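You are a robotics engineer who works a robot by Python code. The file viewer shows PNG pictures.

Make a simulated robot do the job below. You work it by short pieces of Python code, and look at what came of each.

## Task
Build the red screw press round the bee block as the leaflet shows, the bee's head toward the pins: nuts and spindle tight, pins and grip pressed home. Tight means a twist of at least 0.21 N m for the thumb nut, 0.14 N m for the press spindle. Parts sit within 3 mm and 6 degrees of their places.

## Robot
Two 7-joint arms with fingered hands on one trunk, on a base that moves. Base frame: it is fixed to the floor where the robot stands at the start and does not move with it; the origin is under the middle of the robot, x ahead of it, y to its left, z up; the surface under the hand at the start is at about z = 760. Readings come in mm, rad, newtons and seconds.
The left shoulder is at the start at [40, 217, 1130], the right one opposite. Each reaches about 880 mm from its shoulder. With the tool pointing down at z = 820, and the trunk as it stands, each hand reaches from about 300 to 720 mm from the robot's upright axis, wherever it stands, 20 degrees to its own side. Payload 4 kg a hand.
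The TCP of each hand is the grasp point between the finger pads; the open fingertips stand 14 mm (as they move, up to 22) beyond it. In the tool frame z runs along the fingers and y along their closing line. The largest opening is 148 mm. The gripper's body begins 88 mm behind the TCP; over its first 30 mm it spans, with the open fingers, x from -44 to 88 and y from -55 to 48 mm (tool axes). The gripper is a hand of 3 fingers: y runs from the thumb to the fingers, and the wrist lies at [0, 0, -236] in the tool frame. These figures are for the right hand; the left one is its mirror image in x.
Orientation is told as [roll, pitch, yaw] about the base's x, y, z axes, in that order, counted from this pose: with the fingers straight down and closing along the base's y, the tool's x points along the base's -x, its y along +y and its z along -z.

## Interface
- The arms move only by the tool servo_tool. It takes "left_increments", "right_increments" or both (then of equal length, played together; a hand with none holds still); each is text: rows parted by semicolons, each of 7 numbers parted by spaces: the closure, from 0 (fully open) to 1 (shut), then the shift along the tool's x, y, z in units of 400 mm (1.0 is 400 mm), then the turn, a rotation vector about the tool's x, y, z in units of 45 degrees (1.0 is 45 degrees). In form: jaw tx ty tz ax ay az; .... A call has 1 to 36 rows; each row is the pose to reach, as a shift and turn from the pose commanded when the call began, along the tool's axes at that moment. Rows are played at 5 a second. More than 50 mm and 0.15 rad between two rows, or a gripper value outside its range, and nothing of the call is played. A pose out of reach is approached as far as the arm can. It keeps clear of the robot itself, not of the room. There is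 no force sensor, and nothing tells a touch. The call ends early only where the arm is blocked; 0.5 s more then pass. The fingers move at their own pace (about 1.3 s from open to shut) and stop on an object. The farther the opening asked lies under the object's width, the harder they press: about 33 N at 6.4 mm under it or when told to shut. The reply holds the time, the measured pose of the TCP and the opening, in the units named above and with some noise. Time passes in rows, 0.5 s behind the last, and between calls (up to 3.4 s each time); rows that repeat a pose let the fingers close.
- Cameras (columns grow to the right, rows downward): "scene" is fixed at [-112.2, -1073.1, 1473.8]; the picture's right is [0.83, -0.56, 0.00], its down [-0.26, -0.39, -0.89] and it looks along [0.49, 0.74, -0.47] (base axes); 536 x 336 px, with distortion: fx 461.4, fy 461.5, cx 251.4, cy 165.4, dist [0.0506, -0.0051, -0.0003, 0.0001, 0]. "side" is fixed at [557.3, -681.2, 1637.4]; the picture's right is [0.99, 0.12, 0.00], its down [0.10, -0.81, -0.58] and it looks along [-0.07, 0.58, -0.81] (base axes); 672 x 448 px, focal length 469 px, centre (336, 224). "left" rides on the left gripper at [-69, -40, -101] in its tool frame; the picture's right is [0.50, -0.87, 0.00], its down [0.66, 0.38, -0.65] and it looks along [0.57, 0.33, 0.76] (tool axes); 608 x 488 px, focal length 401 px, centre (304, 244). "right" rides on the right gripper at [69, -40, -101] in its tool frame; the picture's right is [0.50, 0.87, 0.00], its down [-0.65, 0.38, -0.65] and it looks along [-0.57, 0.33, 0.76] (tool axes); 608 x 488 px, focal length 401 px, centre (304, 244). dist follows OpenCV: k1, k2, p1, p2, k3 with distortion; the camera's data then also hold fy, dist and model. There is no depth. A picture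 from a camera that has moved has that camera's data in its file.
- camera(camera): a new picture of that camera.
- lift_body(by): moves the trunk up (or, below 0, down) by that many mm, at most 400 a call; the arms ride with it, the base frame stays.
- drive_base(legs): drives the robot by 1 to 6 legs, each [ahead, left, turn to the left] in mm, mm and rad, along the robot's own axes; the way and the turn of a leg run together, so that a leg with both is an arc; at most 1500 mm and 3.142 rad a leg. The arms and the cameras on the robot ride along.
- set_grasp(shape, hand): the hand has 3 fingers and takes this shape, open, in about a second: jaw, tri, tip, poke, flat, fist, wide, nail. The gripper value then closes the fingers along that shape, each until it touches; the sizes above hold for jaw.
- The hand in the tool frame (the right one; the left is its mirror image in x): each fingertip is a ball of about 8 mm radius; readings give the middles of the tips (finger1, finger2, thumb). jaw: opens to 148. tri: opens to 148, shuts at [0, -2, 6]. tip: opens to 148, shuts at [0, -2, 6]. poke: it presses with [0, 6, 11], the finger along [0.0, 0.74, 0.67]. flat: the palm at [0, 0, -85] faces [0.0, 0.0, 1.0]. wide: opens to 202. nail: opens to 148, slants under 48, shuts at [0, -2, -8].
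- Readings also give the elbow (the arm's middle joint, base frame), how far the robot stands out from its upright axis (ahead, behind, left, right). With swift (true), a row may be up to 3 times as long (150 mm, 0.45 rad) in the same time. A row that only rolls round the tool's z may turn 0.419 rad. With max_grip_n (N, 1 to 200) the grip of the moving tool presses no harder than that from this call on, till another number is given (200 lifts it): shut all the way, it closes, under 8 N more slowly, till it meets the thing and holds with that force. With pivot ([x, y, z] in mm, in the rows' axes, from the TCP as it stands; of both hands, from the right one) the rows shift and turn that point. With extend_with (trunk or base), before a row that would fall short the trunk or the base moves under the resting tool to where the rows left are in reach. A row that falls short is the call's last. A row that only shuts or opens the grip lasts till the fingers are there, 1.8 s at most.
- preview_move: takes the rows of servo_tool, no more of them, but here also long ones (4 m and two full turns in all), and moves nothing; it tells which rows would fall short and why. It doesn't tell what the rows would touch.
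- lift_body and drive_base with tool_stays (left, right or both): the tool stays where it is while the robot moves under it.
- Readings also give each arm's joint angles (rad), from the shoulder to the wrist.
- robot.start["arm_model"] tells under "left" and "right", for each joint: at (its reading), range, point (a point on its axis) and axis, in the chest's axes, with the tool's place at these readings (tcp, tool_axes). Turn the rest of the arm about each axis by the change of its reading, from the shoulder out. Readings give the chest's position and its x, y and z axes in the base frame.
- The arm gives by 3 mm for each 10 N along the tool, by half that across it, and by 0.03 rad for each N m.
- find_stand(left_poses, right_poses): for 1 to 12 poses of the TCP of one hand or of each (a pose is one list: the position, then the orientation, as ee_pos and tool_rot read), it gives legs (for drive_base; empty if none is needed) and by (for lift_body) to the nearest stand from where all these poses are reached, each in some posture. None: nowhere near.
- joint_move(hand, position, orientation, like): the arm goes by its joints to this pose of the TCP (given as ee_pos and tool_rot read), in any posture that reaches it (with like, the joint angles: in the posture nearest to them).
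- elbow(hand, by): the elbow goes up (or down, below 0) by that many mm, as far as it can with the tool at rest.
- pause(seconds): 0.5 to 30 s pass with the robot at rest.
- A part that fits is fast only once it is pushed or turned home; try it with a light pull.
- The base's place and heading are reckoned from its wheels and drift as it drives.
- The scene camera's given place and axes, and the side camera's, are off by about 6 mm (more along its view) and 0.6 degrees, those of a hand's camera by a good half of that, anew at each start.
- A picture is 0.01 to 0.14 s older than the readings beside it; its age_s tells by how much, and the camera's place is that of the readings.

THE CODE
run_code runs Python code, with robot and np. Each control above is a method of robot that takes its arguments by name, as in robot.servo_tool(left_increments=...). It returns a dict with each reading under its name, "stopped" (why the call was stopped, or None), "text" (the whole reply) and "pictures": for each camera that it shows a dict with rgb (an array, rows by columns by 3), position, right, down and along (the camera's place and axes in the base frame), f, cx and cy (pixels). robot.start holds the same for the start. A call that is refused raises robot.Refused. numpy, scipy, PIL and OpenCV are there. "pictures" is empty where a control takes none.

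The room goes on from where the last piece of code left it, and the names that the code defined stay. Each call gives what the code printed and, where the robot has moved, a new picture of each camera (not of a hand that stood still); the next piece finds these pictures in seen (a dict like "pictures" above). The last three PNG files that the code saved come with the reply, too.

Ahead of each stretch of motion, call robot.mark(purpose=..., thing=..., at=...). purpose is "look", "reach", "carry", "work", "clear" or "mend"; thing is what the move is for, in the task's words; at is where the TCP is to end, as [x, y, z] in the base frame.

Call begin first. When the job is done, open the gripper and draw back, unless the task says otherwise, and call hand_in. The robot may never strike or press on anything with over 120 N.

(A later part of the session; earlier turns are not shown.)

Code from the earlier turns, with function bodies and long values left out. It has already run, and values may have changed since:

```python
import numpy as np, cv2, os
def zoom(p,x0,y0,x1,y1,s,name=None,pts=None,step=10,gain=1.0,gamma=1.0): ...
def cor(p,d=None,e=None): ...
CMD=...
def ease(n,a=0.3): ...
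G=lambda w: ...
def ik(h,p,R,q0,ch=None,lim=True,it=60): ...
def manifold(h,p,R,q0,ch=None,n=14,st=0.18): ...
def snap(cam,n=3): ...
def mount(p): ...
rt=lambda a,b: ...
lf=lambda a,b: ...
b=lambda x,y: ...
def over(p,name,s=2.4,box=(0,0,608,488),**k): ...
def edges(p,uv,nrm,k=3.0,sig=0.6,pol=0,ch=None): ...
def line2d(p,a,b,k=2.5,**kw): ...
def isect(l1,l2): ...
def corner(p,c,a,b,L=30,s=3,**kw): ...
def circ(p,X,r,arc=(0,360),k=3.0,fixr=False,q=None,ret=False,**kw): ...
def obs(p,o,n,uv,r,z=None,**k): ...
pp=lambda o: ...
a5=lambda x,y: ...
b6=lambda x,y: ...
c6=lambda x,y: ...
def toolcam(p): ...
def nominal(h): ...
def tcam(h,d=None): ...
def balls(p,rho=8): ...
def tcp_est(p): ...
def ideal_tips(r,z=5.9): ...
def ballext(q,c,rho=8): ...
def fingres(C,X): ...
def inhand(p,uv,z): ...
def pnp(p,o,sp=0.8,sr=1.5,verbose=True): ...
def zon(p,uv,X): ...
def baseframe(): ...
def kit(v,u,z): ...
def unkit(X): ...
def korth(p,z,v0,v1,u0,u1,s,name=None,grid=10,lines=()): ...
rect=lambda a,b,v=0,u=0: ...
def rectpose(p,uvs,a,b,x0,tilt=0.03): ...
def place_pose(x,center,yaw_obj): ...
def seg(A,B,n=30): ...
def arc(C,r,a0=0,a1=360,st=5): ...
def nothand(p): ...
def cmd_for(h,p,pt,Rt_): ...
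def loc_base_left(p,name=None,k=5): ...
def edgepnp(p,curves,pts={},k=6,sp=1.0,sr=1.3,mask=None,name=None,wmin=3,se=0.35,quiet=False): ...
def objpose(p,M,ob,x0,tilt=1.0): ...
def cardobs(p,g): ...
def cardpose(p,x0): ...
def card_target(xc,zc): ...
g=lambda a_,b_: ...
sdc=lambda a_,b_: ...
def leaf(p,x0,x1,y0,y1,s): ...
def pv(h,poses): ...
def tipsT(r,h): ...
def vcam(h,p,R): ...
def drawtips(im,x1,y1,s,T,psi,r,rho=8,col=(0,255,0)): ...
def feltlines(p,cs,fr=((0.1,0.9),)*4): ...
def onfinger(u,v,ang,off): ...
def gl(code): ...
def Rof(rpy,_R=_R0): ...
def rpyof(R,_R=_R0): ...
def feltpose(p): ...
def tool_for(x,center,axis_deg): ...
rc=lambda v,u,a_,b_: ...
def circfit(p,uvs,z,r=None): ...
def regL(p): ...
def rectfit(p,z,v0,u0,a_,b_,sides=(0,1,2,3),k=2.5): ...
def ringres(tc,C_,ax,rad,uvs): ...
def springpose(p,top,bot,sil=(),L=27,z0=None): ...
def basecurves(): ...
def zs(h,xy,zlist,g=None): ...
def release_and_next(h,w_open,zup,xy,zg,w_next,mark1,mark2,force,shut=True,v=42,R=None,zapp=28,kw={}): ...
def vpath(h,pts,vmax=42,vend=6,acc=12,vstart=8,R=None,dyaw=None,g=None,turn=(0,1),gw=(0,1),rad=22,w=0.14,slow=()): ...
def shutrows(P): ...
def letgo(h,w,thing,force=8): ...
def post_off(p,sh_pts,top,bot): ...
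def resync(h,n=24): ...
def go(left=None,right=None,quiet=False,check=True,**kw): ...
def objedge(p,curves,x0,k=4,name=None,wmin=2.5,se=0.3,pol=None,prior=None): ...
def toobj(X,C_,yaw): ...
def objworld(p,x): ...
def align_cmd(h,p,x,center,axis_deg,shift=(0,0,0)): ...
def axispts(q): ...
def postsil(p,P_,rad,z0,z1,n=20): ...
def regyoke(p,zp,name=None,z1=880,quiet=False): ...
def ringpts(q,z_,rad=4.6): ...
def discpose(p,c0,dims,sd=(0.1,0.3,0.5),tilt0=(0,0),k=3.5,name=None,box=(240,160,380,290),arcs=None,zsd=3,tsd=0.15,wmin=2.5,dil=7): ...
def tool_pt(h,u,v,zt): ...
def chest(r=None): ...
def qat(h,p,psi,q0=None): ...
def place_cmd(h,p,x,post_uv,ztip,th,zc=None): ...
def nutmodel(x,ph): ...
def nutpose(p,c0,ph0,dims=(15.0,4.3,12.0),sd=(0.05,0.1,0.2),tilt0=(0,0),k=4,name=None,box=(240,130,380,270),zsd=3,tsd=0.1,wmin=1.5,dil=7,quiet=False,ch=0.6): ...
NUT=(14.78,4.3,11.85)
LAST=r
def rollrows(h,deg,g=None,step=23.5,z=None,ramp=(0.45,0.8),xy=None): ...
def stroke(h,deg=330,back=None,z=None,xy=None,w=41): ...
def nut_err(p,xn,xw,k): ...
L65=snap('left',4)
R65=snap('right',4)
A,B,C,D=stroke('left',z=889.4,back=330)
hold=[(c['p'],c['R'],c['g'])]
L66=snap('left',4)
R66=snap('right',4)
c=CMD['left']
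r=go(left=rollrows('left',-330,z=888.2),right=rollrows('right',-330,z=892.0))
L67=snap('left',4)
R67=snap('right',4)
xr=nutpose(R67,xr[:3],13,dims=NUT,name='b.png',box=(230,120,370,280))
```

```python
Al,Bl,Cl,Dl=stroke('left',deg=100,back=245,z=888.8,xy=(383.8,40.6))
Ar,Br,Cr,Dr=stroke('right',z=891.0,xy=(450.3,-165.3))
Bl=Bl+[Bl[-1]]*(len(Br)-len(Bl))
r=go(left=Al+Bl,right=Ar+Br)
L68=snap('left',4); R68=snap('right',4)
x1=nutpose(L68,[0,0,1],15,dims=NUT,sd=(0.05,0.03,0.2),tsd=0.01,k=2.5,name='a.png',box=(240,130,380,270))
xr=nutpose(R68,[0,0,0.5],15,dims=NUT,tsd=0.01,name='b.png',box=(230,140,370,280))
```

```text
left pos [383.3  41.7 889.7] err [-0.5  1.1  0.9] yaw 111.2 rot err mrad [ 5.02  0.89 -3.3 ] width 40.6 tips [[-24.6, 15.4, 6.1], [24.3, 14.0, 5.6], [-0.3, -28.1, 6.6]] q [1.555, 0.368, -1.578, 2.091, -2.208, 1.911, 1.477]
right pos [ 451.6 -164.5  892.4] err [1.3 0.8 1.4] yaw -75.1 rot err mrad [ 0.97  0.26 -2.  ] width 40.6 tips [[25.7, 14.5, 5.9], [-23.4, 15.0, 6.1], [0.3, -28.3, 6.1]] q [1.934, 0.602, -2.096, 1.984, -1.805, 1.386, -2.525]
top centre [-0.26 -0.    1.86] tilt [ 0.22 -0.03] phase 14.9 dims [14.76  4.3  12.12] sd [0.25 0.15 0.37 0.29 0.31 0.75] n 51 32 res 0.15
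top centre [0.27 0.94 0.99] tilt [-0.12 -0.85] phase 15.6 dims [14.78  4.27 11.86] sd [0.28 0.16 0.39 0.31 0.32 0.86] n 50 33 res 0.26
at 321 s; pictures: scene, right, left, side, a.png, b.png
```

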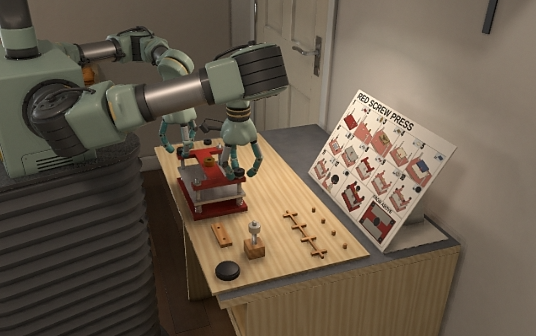

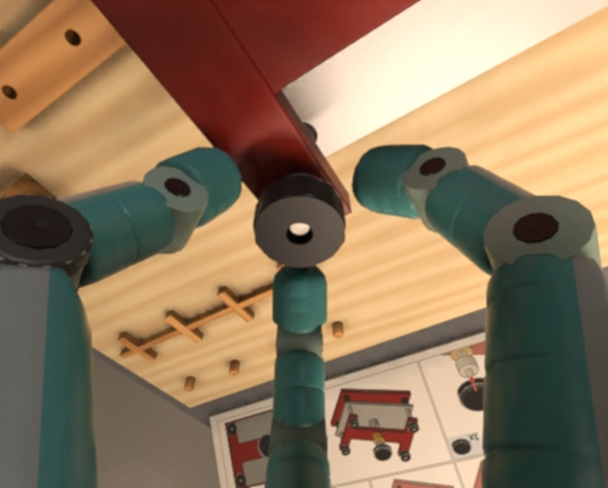

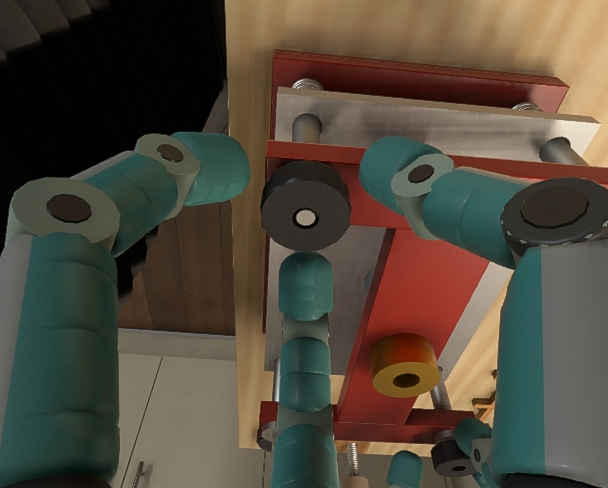

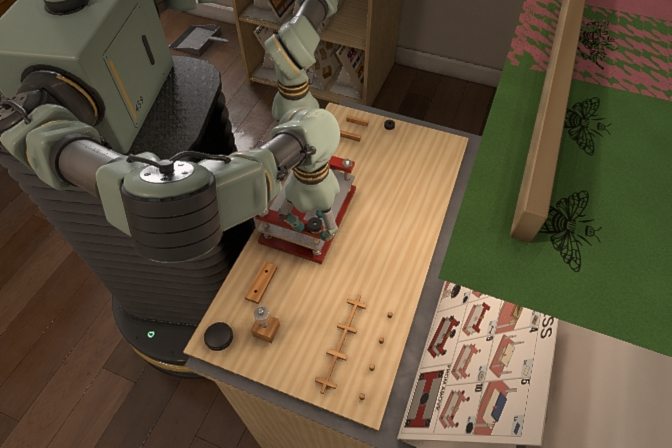

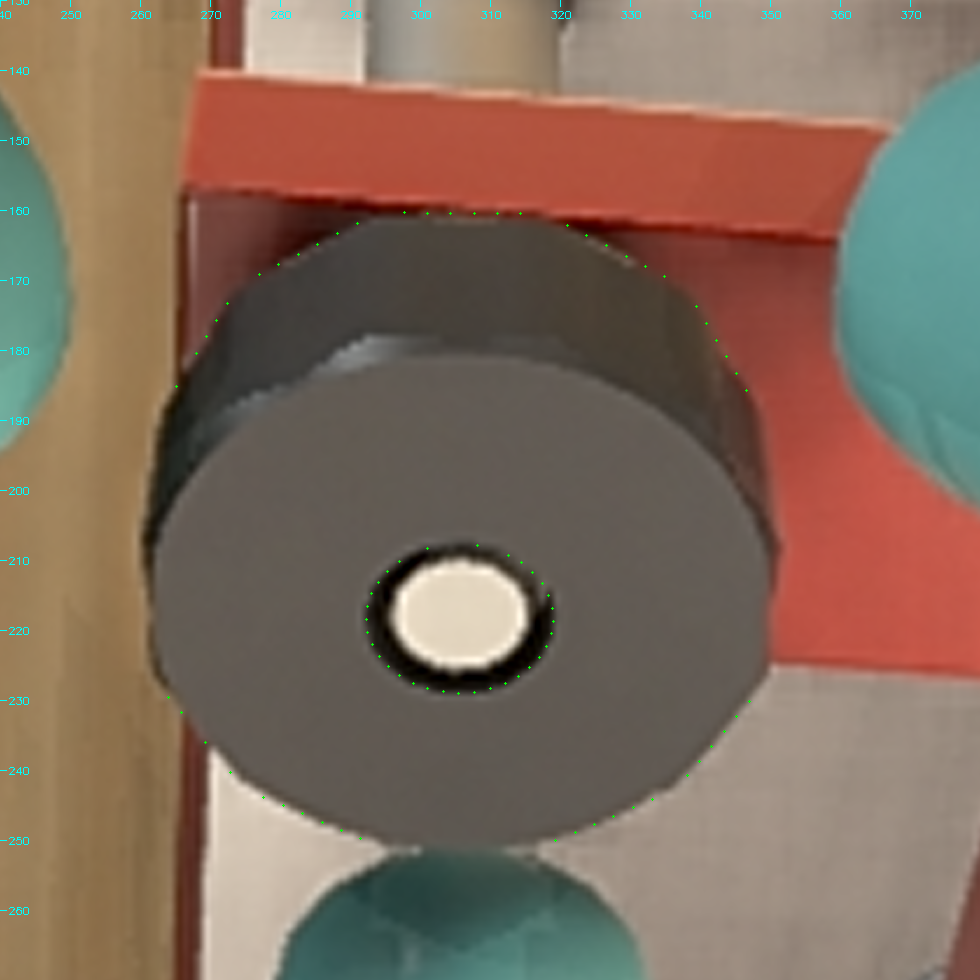

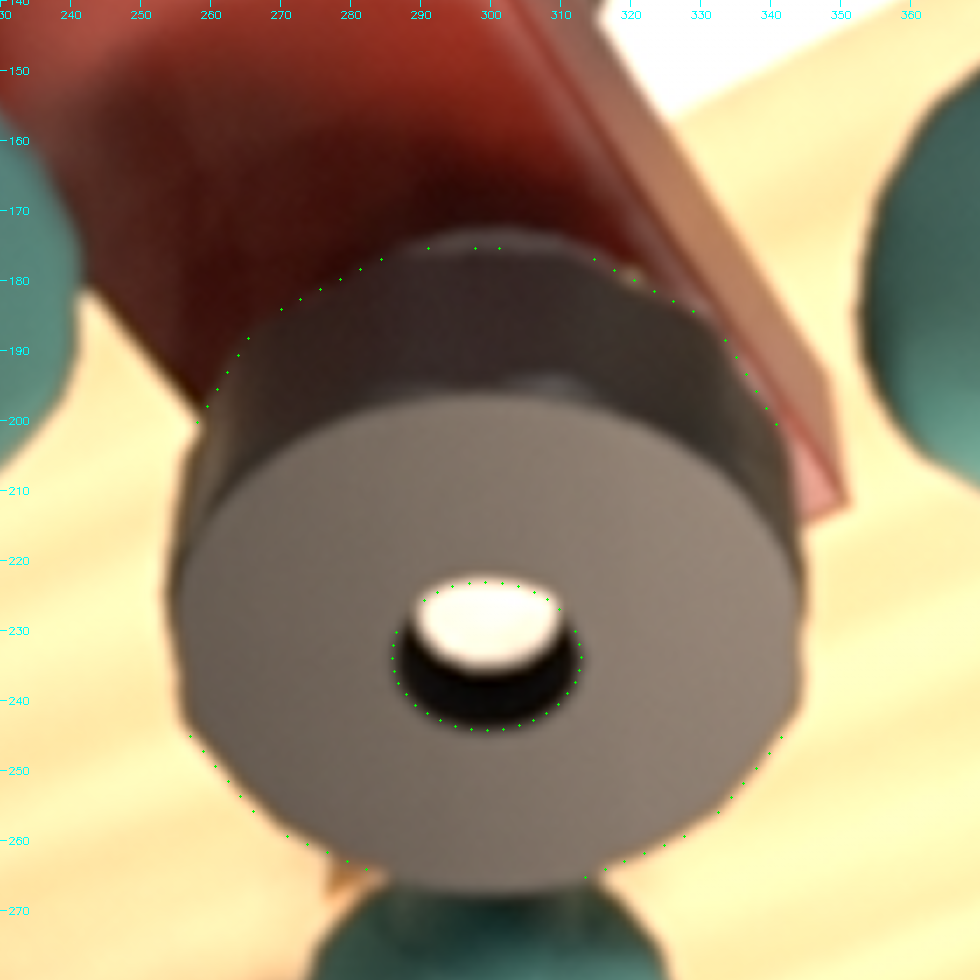

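```python
cl,cr=CMD['left'],CMD['right']
r=go(left=[(cl['p'],cl['R'],1.0)],right=[(cr['p'],cr['R'],1.0)],max_grip_n=12)
L69=snap('left',4); x1=nutpose(L69,[0,0,1.8],15,dims=NUT,sd=(0.05,0.03,0.2),tsd=0.01,k=2.5)
r=go(left=rollrows('left',-100,z=888.4,step=12),right=rollrows('right',-330,z=889.9))
L70=snap('left',4); R70=snap('right',4)
x1=nutpose(L70,[0,0,1.8],13,dims=NUT,sd=(0.05,0.03,0.2),tsd=0.01,k=2.5,name='a.png',box=(240,130,380,270))
xr=nutpose(R70,[0,0.5,0.5],15,dims=NUT,tsd=0.01,name='b.png',box=(230,140,370,280))
print(tipsT(r,'left'))
```

```text
left pos [385.2  41.1 888.6] err [ 1.4  0.5 -0.2] yaw 111.2 rot err mrad [ 5.02  0.89 -3.3 ] width 25.7 tips [[-16.9, 9.9, 6.3], [15.8, 10.2, 5.6], [0.2, -20.1, 5.5]] q [1.555, 0.368, -1.578, 2.091, -2.21, 1.911, 1.477]
right pos [ 451.7 -164.6  892. ] err [1.4 0.7 1. ] yaw -75.2 rot err mrad [ 1.68  1.48 -3.  ] width 25.1 tips [[18.0, 10.3, 6.0], [-16.8, 9.8, 5.4], [-0.4, -18.9, 6.3]] q [1.934, 0.602, -2.096, 1.984, -1.805, 1.386, -2.522]
top centre [-0.74 -0.17  0.84] tilt [ 0.19 -0.27] phase 17.6 dims [14.77  4.3  12.02] sd [0.27 0.16 0.4  0.4  0.42 1.12] n 28 31 res 0.13
left pos [383.3  41.2 889.6] err [-0.5  0.6  1.2] yaw 11.4 rot err mrad [-0.59  2.94  0.03] width 25.7 tips [[-16.9, 9.9, 6.3], [16.2, 9.7, 5.6], [-0.1, -20.2, 5.6]] q [1.733, 0.353, -1.794, 2.091, -2.002, 1.614, -0.138]
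right pos [ 450.9 -164.3  889.1] err [ 0.6  1.  -0.8] yaw -45.1 rot err mrad [ 4.24 -4.25 -2.6 ] width 25.5 tips [[17.3, 11.2, 5.0], [-16.8, 9.8, 5.4], [-0.5, -17.7, 4.8]] q [1.468, 0.682, -1.454, 1.99, -2.304, 2.021, 2.986]
top centre [0.21 0.1  1.7 ] tilt [ 0.68 -0.58] phase 13.1 dims [14.8   4.27 12.07] sd [0.28 0.16 0.41 0.4  0.45 0.94] n 29 32 res 0.17
top centre [0.07 1.54 0.61] tilt [ 0.01 -0.26] phase 12.4 dims [14.78  4.28 11.91] sd [0.3  0.17 0.41 0.37 0.41 1.02] n 29 33 res 0.15
(array([19.6, 18.9, 20.2]), array([150.,  31., -90.]), array([6.3, 5.6, 5.6]))
at 327 s; pictures: scene, right, left, side, a.png, b.png
```

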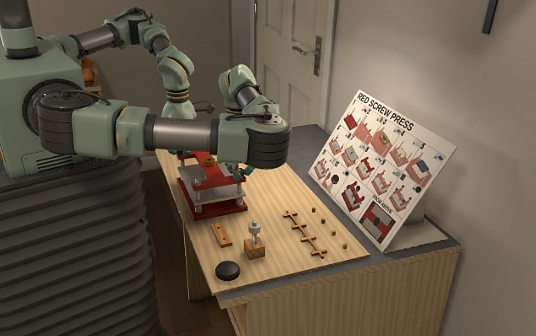

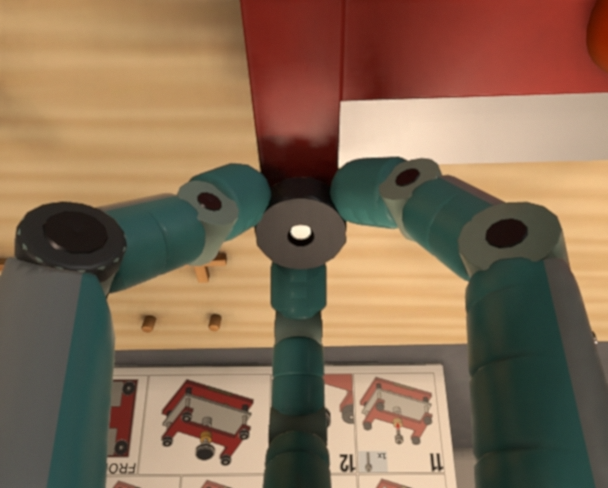

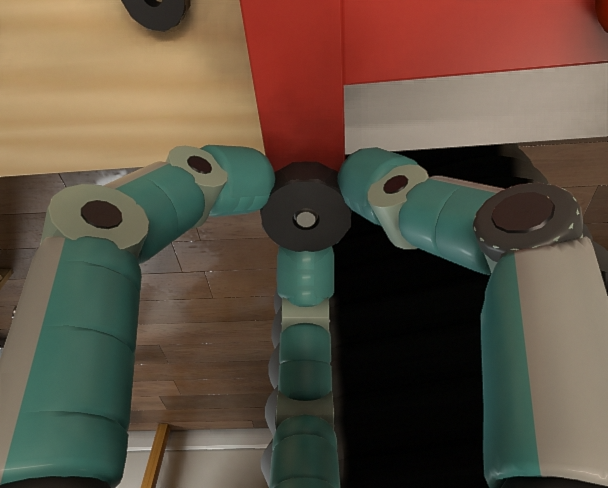

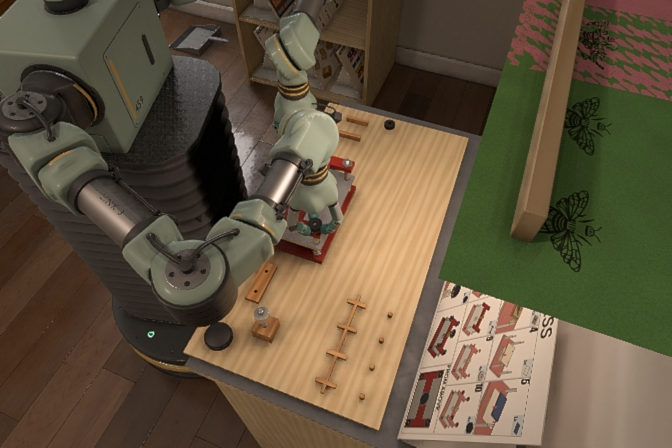

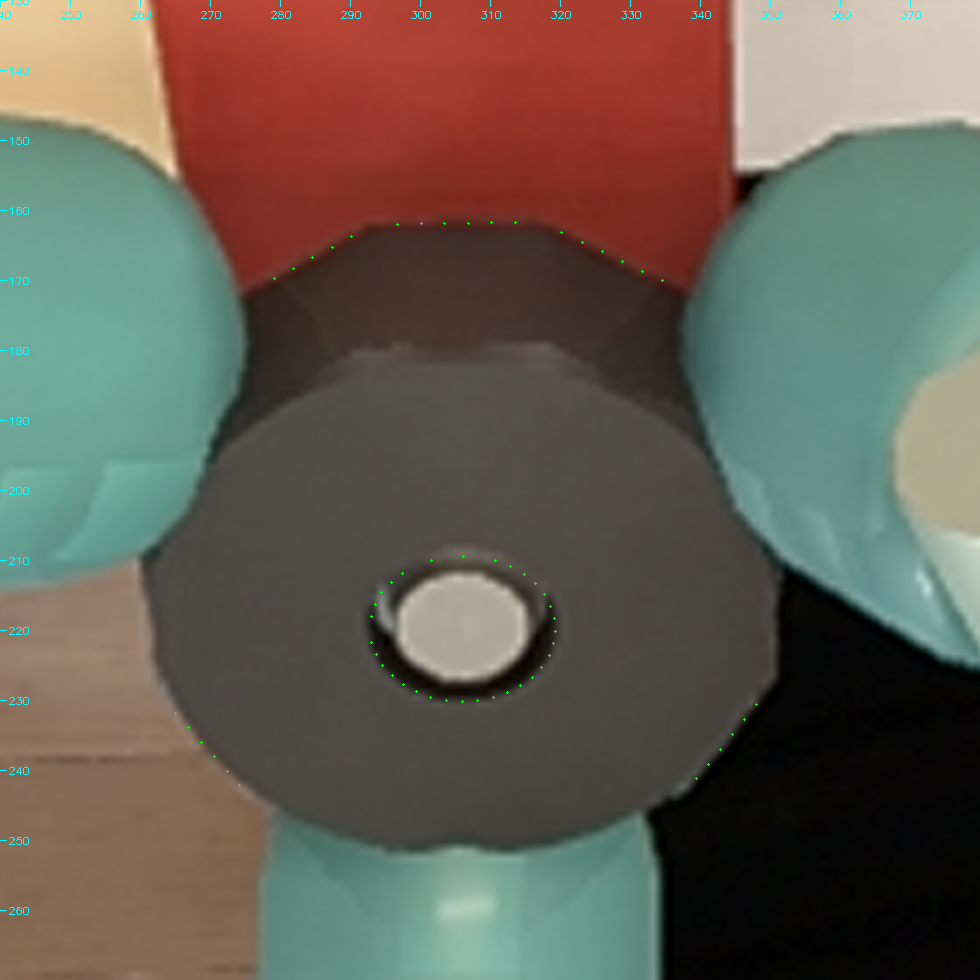

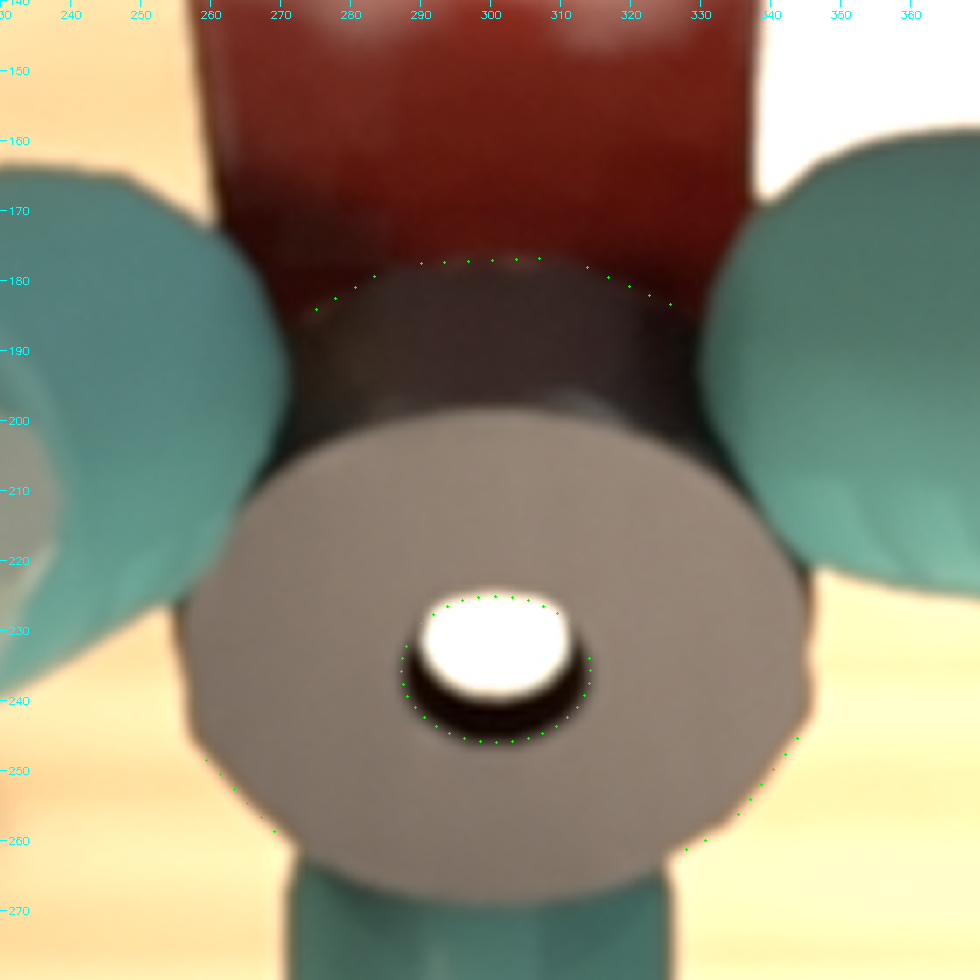

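```python
Ar,Br,Cr,Dr=stroke('right',z=889.9,xy=(450.2,-165.5),back=332)
c=CMD['left']
r=go(left=[(c['p'],c['R'],c['g'])]+rollrows('left',-40,step=6),right=Ar+Br)
L71=snap('left',4); R71=snap('right',4)
x1=nutpose(L71,[0,0,1.8],10,dims=NUT,sd=(0.05,0.03,0.2),tsd=0.01,k=3.5,name='a.png',box=(240,130,380,270))
xr=nutpose(R71,[0,0.5,0.5],15,dims=NUT,tsd=0.01)
print(tipsT(r,'left'))
```

```text
left pos [383.1  41.3 889.5] err [-0.7  0.7  1.1] yaw -28.6 rot err mrad [ 3.99 -1.04 -0.84] width 25.7 tips [[-16.9, 9.9, 6.3], [16.3, 9.4, 4.9], [0.3, -20.4, 4.9]] q [1.799, 0.335, -1.861, 2.093, -1.936, 1.527, -0.803]
right pos [ 449.4 -165.1  890.6] err [-0.8  0.4  0.7] yaw -73.0 rot err mrad [-0.29  0.96  0.09] width 39.4 tips [[23.8, 14.1, 6.1], [-24.4, 14.5, 6.0], [0.6, -28.5, 6.1]] q [1.946, 0.599, -2.105, 1.986, -1.792, 1.379, -2.56]
top centre [-0.43  0.15  1.64] tilt [-0.15  0.21] phase 13.3 dims [14.76  4.33 11.79] sd [0.27 0.16 0.4  0.42 0.42 0.94] n 30 21 res 0.15
top centre [0.16 0.98 0.8 ] tilt [-0.23 -0.2 ] phase 14.5 dims [14.78  4.27 11.93] sd [0.28 0.16 0.38 0.3  0.31 0.82] n 53 34 res 0.24
(array([19.6, 18.8, 20.4]), array([150.,  30., -89.]), array([6.3, 4.9, 4.9]))
at 332 s; pictures: scene, right, left, side, a.png
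```

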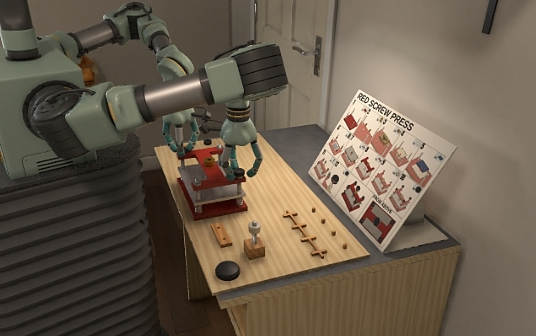

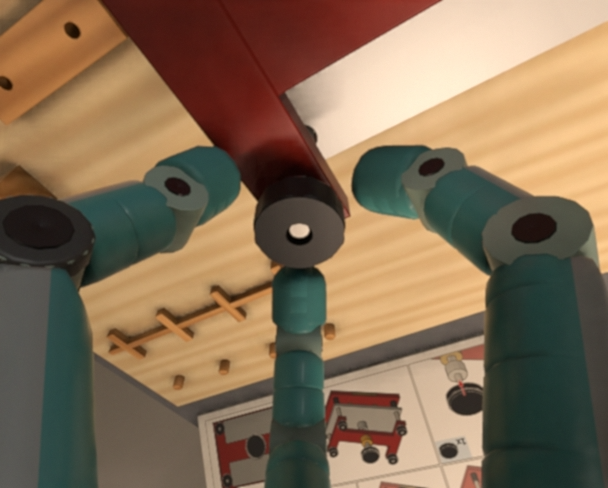

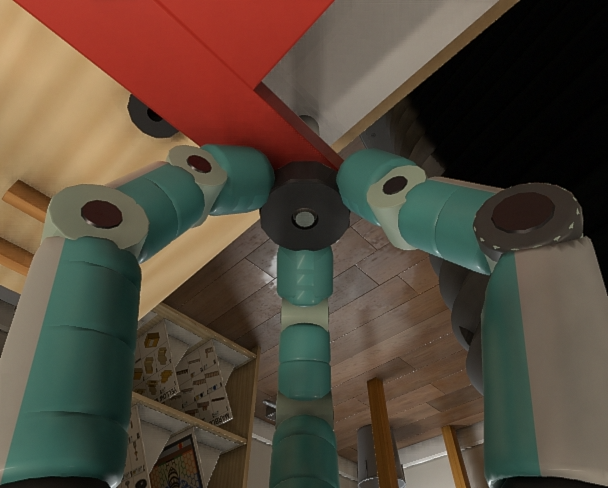

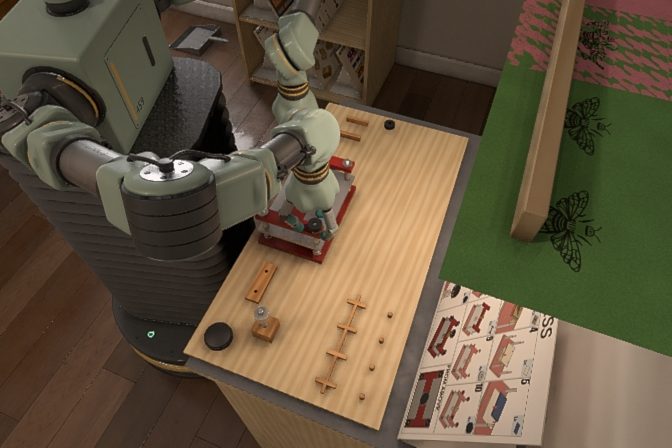

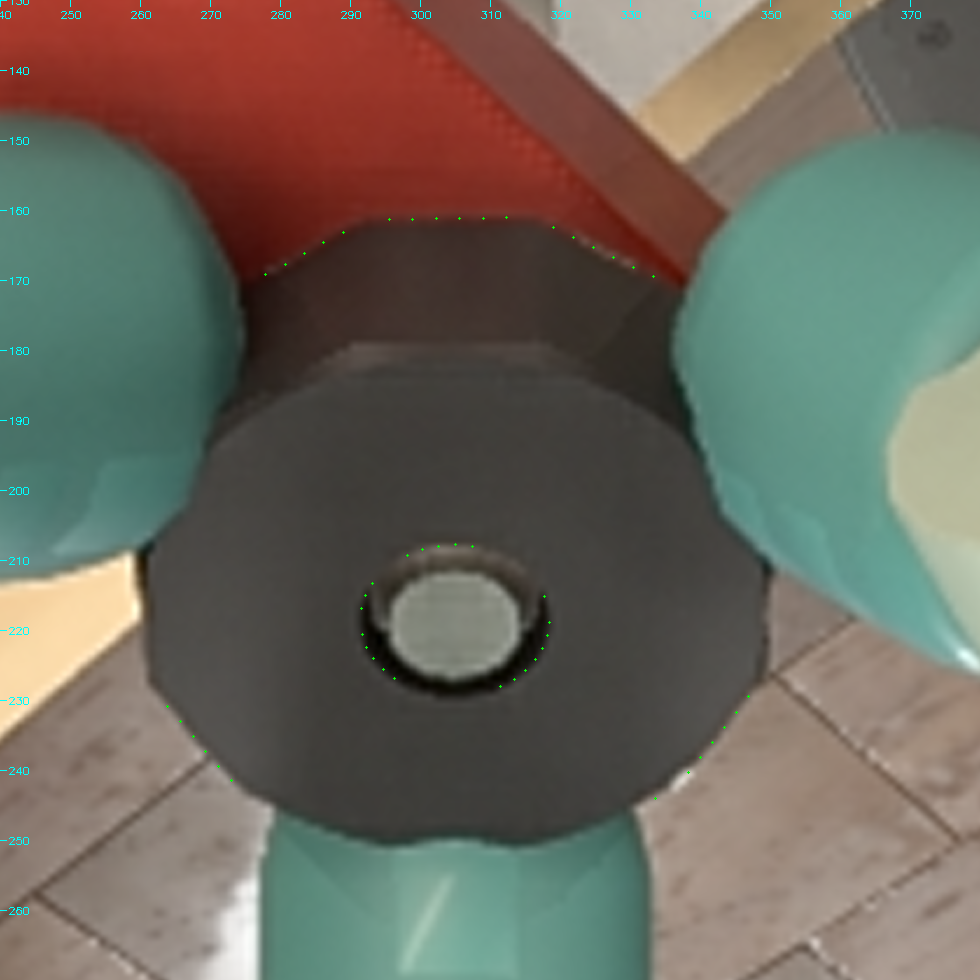

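```python
cr=CMD['right']
r=go(right=[(cr['p'],cr['R'],1.0)],quiet=True)
r=go(left=rollrows('left',-55,step=6,z=888.2),right=rollrows('right',-332,z=888.8))
L72=snap('left',4); R72=snap('right',4)
x1=nutpose(L72,[0,0,1.8],10,dims=NUT,sd=(0.05,0.03,0.2),tsd=0.01,k=3.5,name='a.png',box=(240,130,380,270))
xr=nutpose(R72,[0,1,0.5],13,dims=NUT,sd=(0.05,0.03,0.2),tsd=0.01,name='b.png',box=(230,140,370,280))
print(tipsT(r,'left'))
```

```text
left pos [383.3  41.1 887.9] err [-0.5  0.5 -0.3] yaw -83.6 rot err mrad [2.87 1.33 0.1 ] width 26.5 tips [[-17.1, 11.0, 5.8], [17.4, 9.3, 5.0], [0.3, -20.4, 4.9]] q [1.854, 0.312, -1.953, 2.091, -1.876, 1.408, -1.719]
right pos [ 449.6 -166.2  888.9] err [-0.6 -0.7  0.1] yaw -44.9 rot err mrad [-2.83  2.83  1.4 ] width 22.4 tips [[17.8, 9.1, 5.4], [-18.3, 10.4, 6.4], [0.0, -18.4, 6.3]] q [1.464, 0.682, -1.463, 1.986, -2.304, 2.014, 2.983]
top centre [0.23 0.16 1.59] tilt [0.15 0.33] phase 7.1 dims [14.77  4.31 11.78] sd [0.28 0.16 0.41 0.4  0.44 0.96] n 30 19 res 0.21
top centre [-0.06  2.31  0.06] tilt [0.01 0.44] phase 12.0 dims [14.8   4.27 11.98] sd [0.31 0.17 0.42 0.4  0.41 1.05] n 26 26 res 0.16
(array([20.3, 19.7, 20.4]), array([147.,  28., -89.]), array([5.8, 5. , 4.9]))
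at 338 s; pictures: scene, right, left, side, a.png, b.png
```

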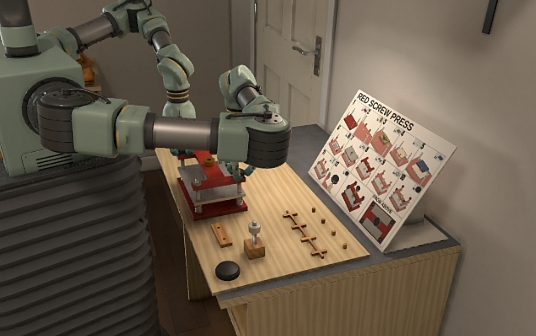

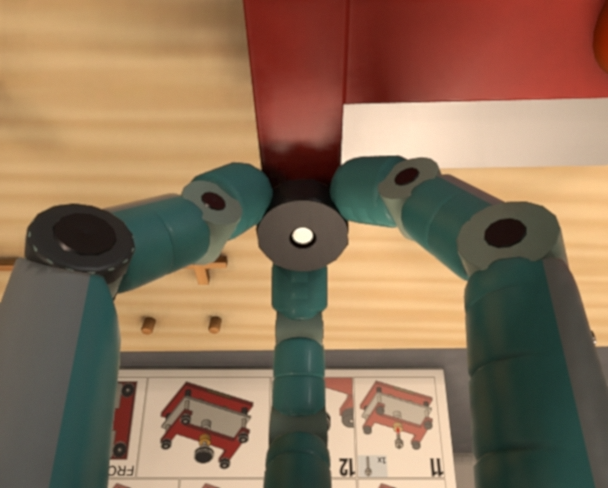

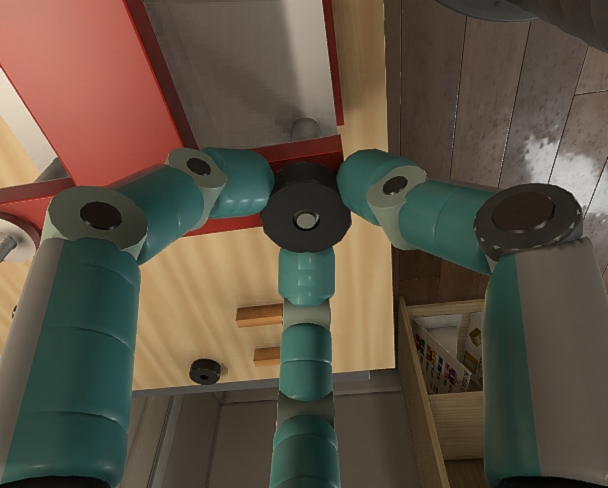

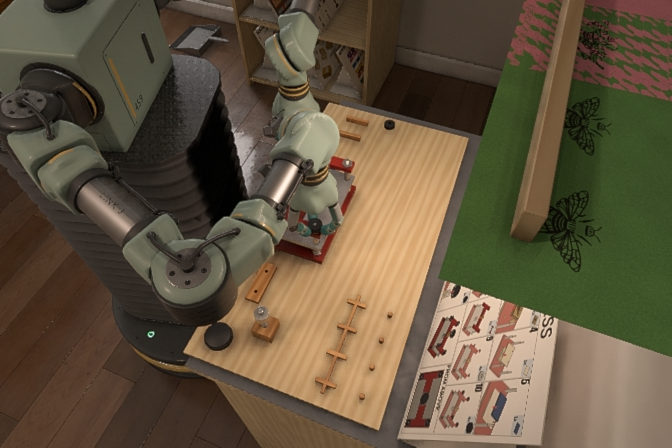

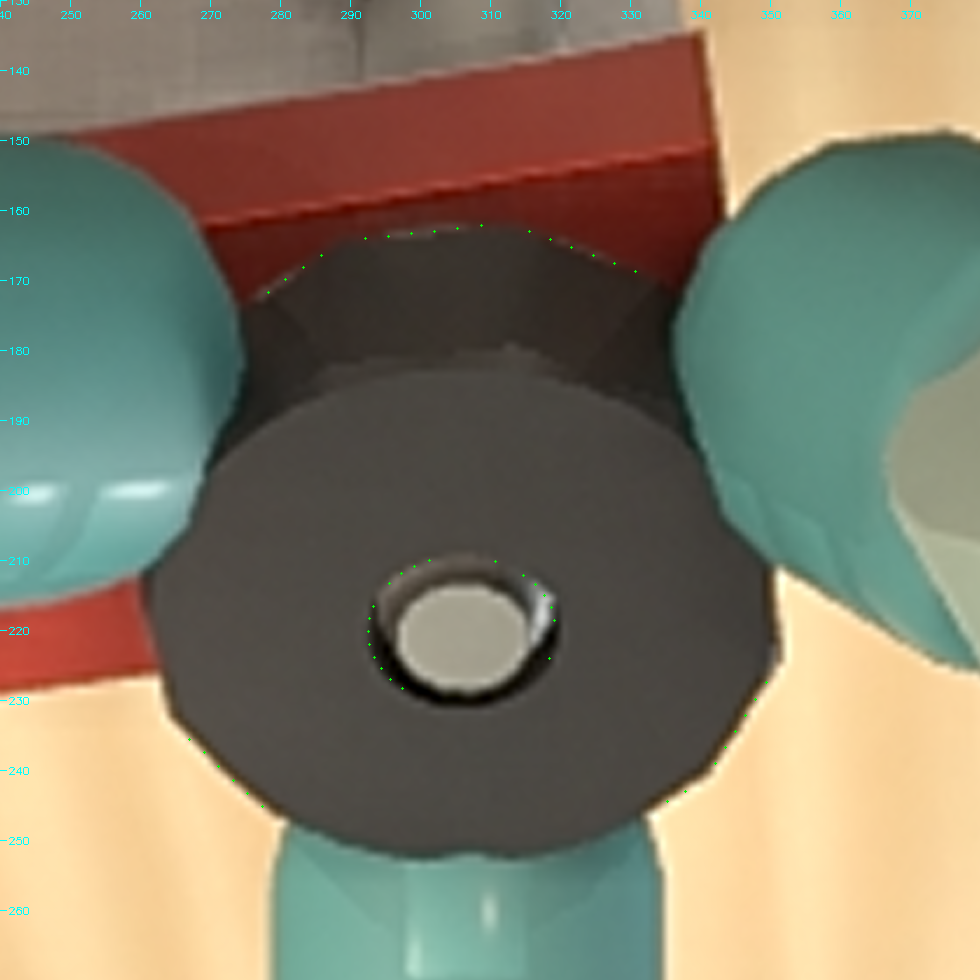

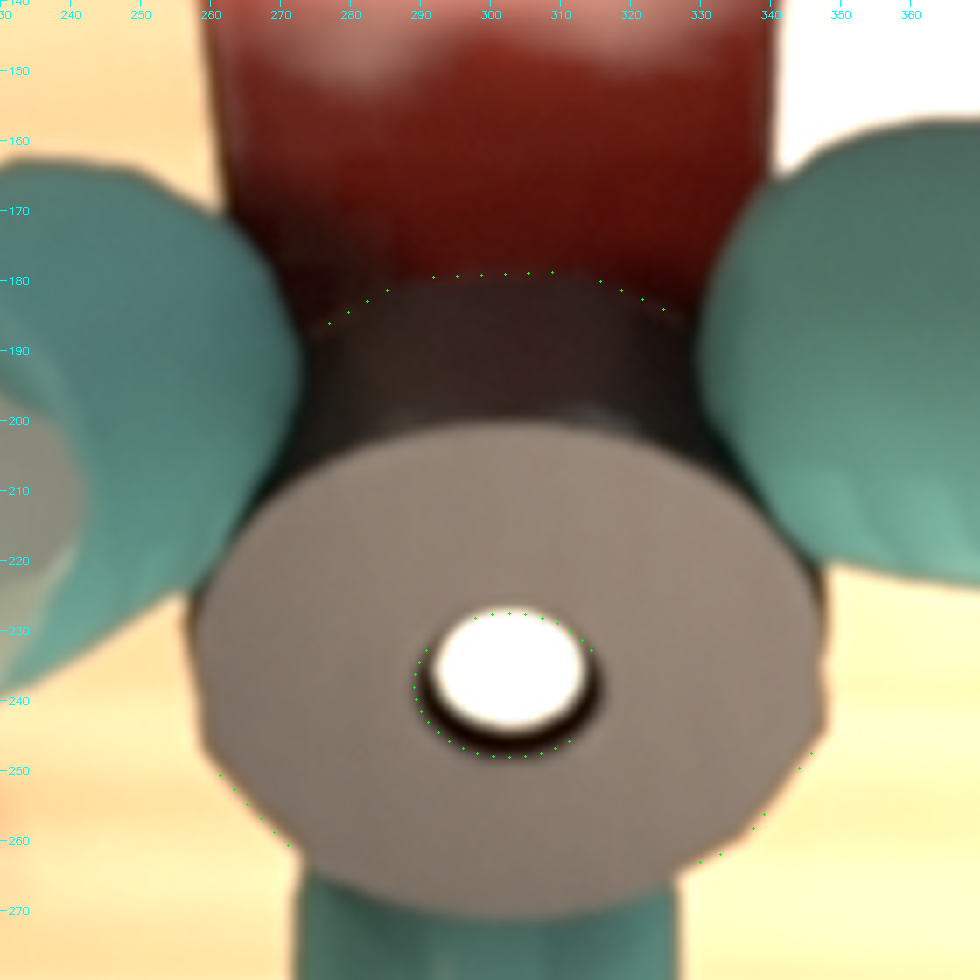

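```python
r=go(left=rollrows('left',-14,step=4))
L73=snap('left',4)
x1=nutpose(L73,[0,0,1.8],2,dims=NUT,sd=(0.05,0.03,0.2),tsd=0.01,k=3.5,name='a.png',box=(240,130,380,270))
print(tipsT(r,'left'))
for i in range(3):
    rr=robot.camera(camera='left'); print([k for k in rr if k not in('pictures','text')][:3], rr.get('left_tool_rot'))
```

```text
left pos [383.5  41.3 888.1] err [-0.3  0.7 -0.1] yaw -97.8 rot err mrad [ 1.26  1.85 -3.56] width 25.8 tips [[-18.9, 5.1, 5.7], [18.1, 9.2, 5.4], [0.1, -18.5, 4.6]] q [1.869, 0.307, -1.97, 2.096, -1.861, 1.381, -1.957]
top centre [0.71 1.06 1.54] tilt [-0.14  0.17] phase 3.8 dims [14.78  4.32 11.66] sd [0.29 0.17 0.42 0.38 0.49 1.06] n 25 16 res 0.28
(array([19.6, 20.3, 18.5]), array([165.,  27., -90.]), array([5.7, 5.4, 4.6]))
['stopped', 'taken'] None
['stopped', 'taken'] None
['stopped', 'taken'] None
at 339 s; pictures: scene, left, side, a.png
```

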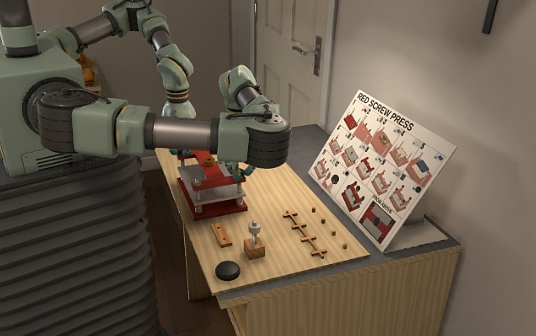

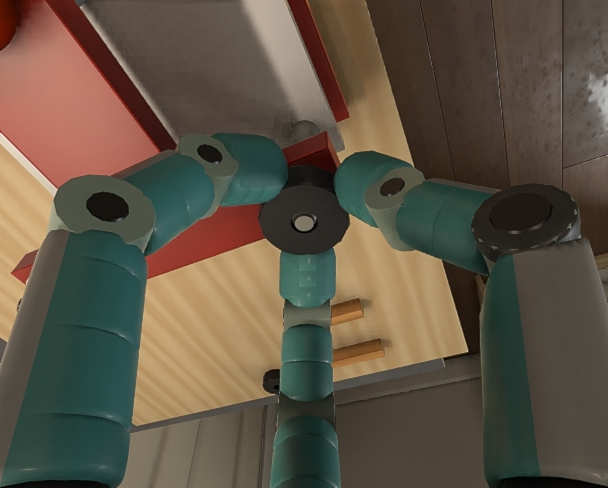

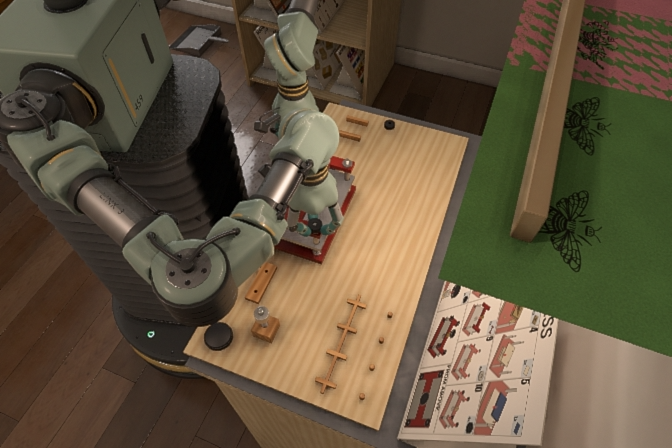

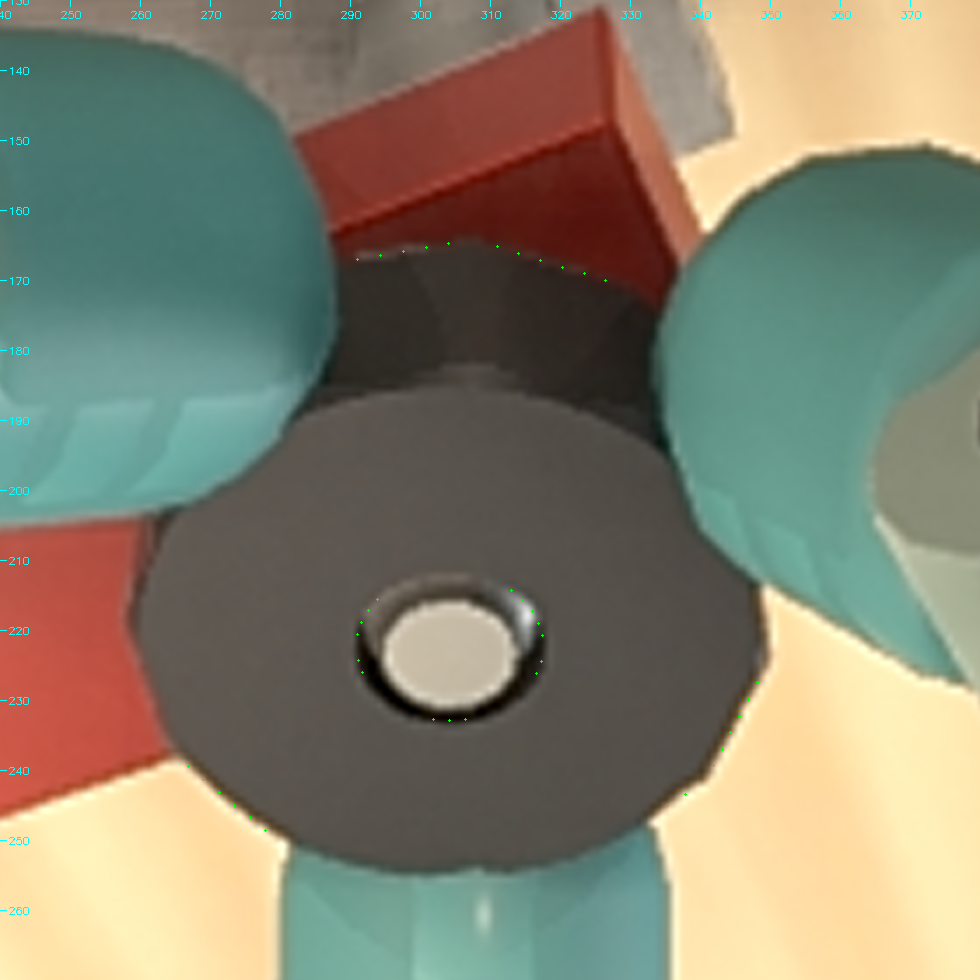

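```python
r=go(left=rollrows('left',-20,step=4),max_grip_n=20)
L74=snap('left',4)
x1=nutpose(L74,[0.5,0.5,1.6],0,dims=NUT,sd=(0.05,0.03,0.2),tsd=0.01,k=3.5,name='a.png',box=(240,130,380,270))
print(tipsT(r,'left'))
```

```text
left pos [383.   41.6 888. ] err [-0.8  1.  -0.2] yaw -117.5 rot err mrad [2.27 2.2  1.51] width 25.8 tips [[-15.8, 9.9, 5.5], [20.2, 5.8, 5.3], [-0.1, -18.3, 4.2]] q [1.89, 0.295, -1.998, 2.094, -1.836, 1.347, -2.293]
top centre [-1.52  0.07 -1.76] tilt [-0.2  0.1] phase 21.3 dims [14.79  4.28 12.12] sd [0.3  0.17 0.41 0.43 0.52 1.19] n 22 23 res 0.47
(array([18.6, 21. , 18.3]), array([148.,  16., -90.]), array([5.5, 5.3, 4.2]))
at 341 s; pictures: scene, left, side, a.png
```

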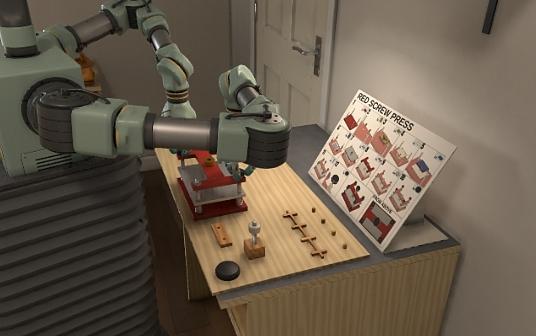

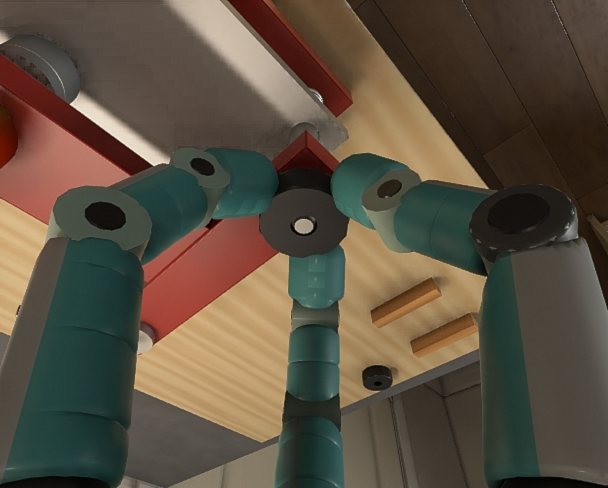

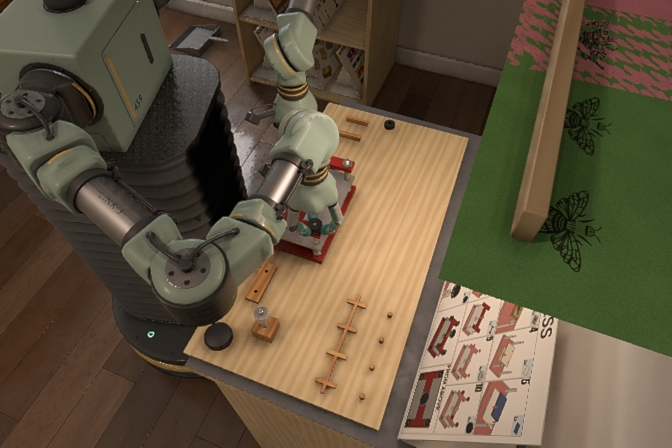

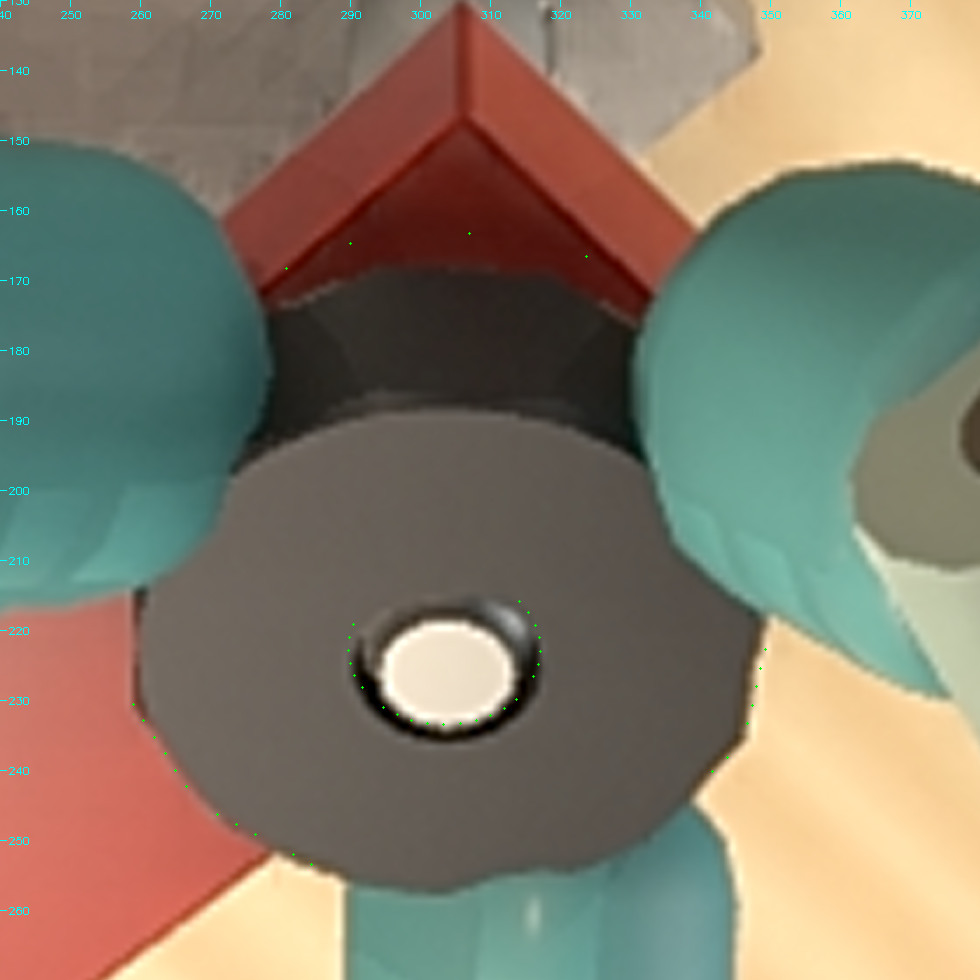

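```python
x1=nutpose(L74,[1,1.5,1.6],18,dims=NUT,sd=(0.05,0.03,0.2),tsd=0.01,k=2.5,zsd=0.3)
r0=LAST; c=CMD['left']
r=go(left=[(c['p'],c['R'],G(41))],max_grip_n=20)
L75=snap('left',4)
x2=nutpose(L75,[0,0,1.2],18,dims=NUT,sd=(0.05,0.03,0.2),tsd=0.01,k=3.5,name='a.png',box=(240,130,380,270))
def cammove(p1,p2,name=None):
    """turn and shift of a hand camera between two pictures, from tracked corners on the board and the press"""
    g1,g2=[cv2.cvtColor(np.clip(p['rgb'],0,255).astype(np.uint8),cv2.COLOR_RGB2GRAY) for p in (p1,p2)]
    m=np.ones(g1.shape,np.uint8)*255
    for p in (p1,p2):
        im=np.asarray(p['rgb']); m[cv2.dilate(((im[...,1]>im[...,0]-3)).astype(np.uint8),np.ones((25,25)))>0]=0
    a=cv2.goodFeaturesToTrack(g1,300,0.004,8,mask=m); b,st,er=cv2.calcOpticalFlowPyrLK(g1,g2,a,None,winSize=(17,17),maxLevel=2)
    a2,_,_=cv2.calcOpticalFlowPyrLK(g2,g1,b,None,winSize=(17,17),maxLevel=2); ok=(st[:,0]==1)&(np.linalg.norm(a2-a,axis=2)[:,0]<0.2)
    a=a[ok,0]+.5;b=b[ok,0]+.5; q=cor(p1)
    if name: zoom(p1,0,0,608,488,2,name,a,step=40)
    return a,b
a_,b_=cammove(L74,L75,'b.png'); print(len(a_)); print(np.c_[a_,b_-a_].round(1)[:60])
```

```text
top centre [1.6  1.74 1.49] tilt [-0.41  0.17] phase 18.1 dims [14.79  4.32 11.78] sd [0.18 0.11 0.25 0.38 0.5  1.13] n 26 15 res 0.17
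left pos [384.4  40.8 888.7] err [0.6 0.2 0.5] yaw -118.0 rot err mrad [ 3.96 -3.22 -7.5 ] width 43.7 tips [[-24.6, 14.2, 4.9], [24.5, 13.1, 5.7], [-0.2, -28.9, 5.0]] q [1.894, 0.297, -1.998, 2.093, -1.838, 1.346, -2.302]
top centre [ 0.38 -0.38  1.46] tilt [ 0.   -0.58] phase 17.7 dims [14.78  4.3  11.85] sd [0.26 0.15 0.38 0.32 0.36 0.74] n 53 28 res 0.19
75
[[336.5 116.5   3.5  -5. ]
 [373.5 322.5   4.3  -3.1]
 [431.5 278.5   4.1  -3.3]
 [414.5 352.5   4.5  -3.1]
 [371.5 311.5   4.3  -2.9]
 [352.5 102.5   3.   -4.6]
 [411.5 341.5   4.7  -2.5]
 [436.5 289.5   4.3  -3.4]
 [293.5 124.5   2.5  -4.6]
 [261.5 442.5   4.2  -1.7]
 [246.5 276.5   1.8  -2.7]
 [170.5 332.5   2.6  -2.2]
 [445.5 397.5   4.4  -1.5]
 [208.5 304.5   3.4  -3.4]
 [189.5 318.5   1.9  -2. ]
 [ 12.5  61.5   8.9   0.4]
 [ 90.5 119.5   1.6  -5.1]
 [ 14.5 155.5   3.2  -4.3]
 [342.5 131.5   2.9  -5.6]
 [265.5 262.5   2.6  -3.5]
 [416.5  93.5  -3.6 -14.7]
 [224.5 466.5   4.8  -2. ]
 [ 23.5  69.5   8.1  -0.1]
 [ 44.5 116.5   1.4  -5.6]
 [216.5 423.5  25.    7. ]
 [382.5 303.5   6.1  -3.8]
 [249.5 437.5   4.3  -1.7]
 [179.5 328.5   3.1  -2.7]
 [294.5  80.5   8.3   0.2]
 [287.5  72.5   8.    0.1]
 [418.5 337.5   4.7  -2.6]
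 [334.5 124.5   3.4  -4.7]
 [423.5 281.5   4.   -3.1]
 [357.5 399.5   4.2  -1.9]
 [436.5 326.5   2.7  -1.7]
 [409.5 288.5   4.   -2.8]
 [257.5 271.5   2.6  -3.4]
 [ 32.5 109.5   1.1  -5.7]
 [390.5 297.5   6.5  -4. ]
 [378.5  46.5   0.7  -8.5]
 [201.5 308.5   3.2  -3.1]
 [436.5 300.5   4.1  -3.2]
 [ 19.5 139.5   3.2  -6.2]
 [168.5   4.5   7.3   0.5]
 [520.5 102.5   6.9   2. ]
 [351.5  91.5   2.7  -5.3]
 [302.5  88.5   4.5  -3.9]
 [236.5  73.5  16.2   8.2]
 [228.5  67.5  16.1   8.3]
 [ 14.5  34.5   3.1  -3.7]
 [252.5  89.5   8.1   0.4]
 [400.5 452.5   1.8 -15.6]
 [  8.5  92.5   0.1  -6.4]
 [524.5 109.5   6.9   1.9]
 [438.5 351.5   2.4  -2.1]
 [297.5 134.5   3.3  -5.3]
 [347.5 109.5   3.   -4.6]
 [478.5  29.5  13.8  15. ]
 [232.5 461.5   3.9  -1.6]
 [403.5 476.5   0.8 -21.6]]
at 343 s; pictures: scene, left, side, a.png, b.png
```

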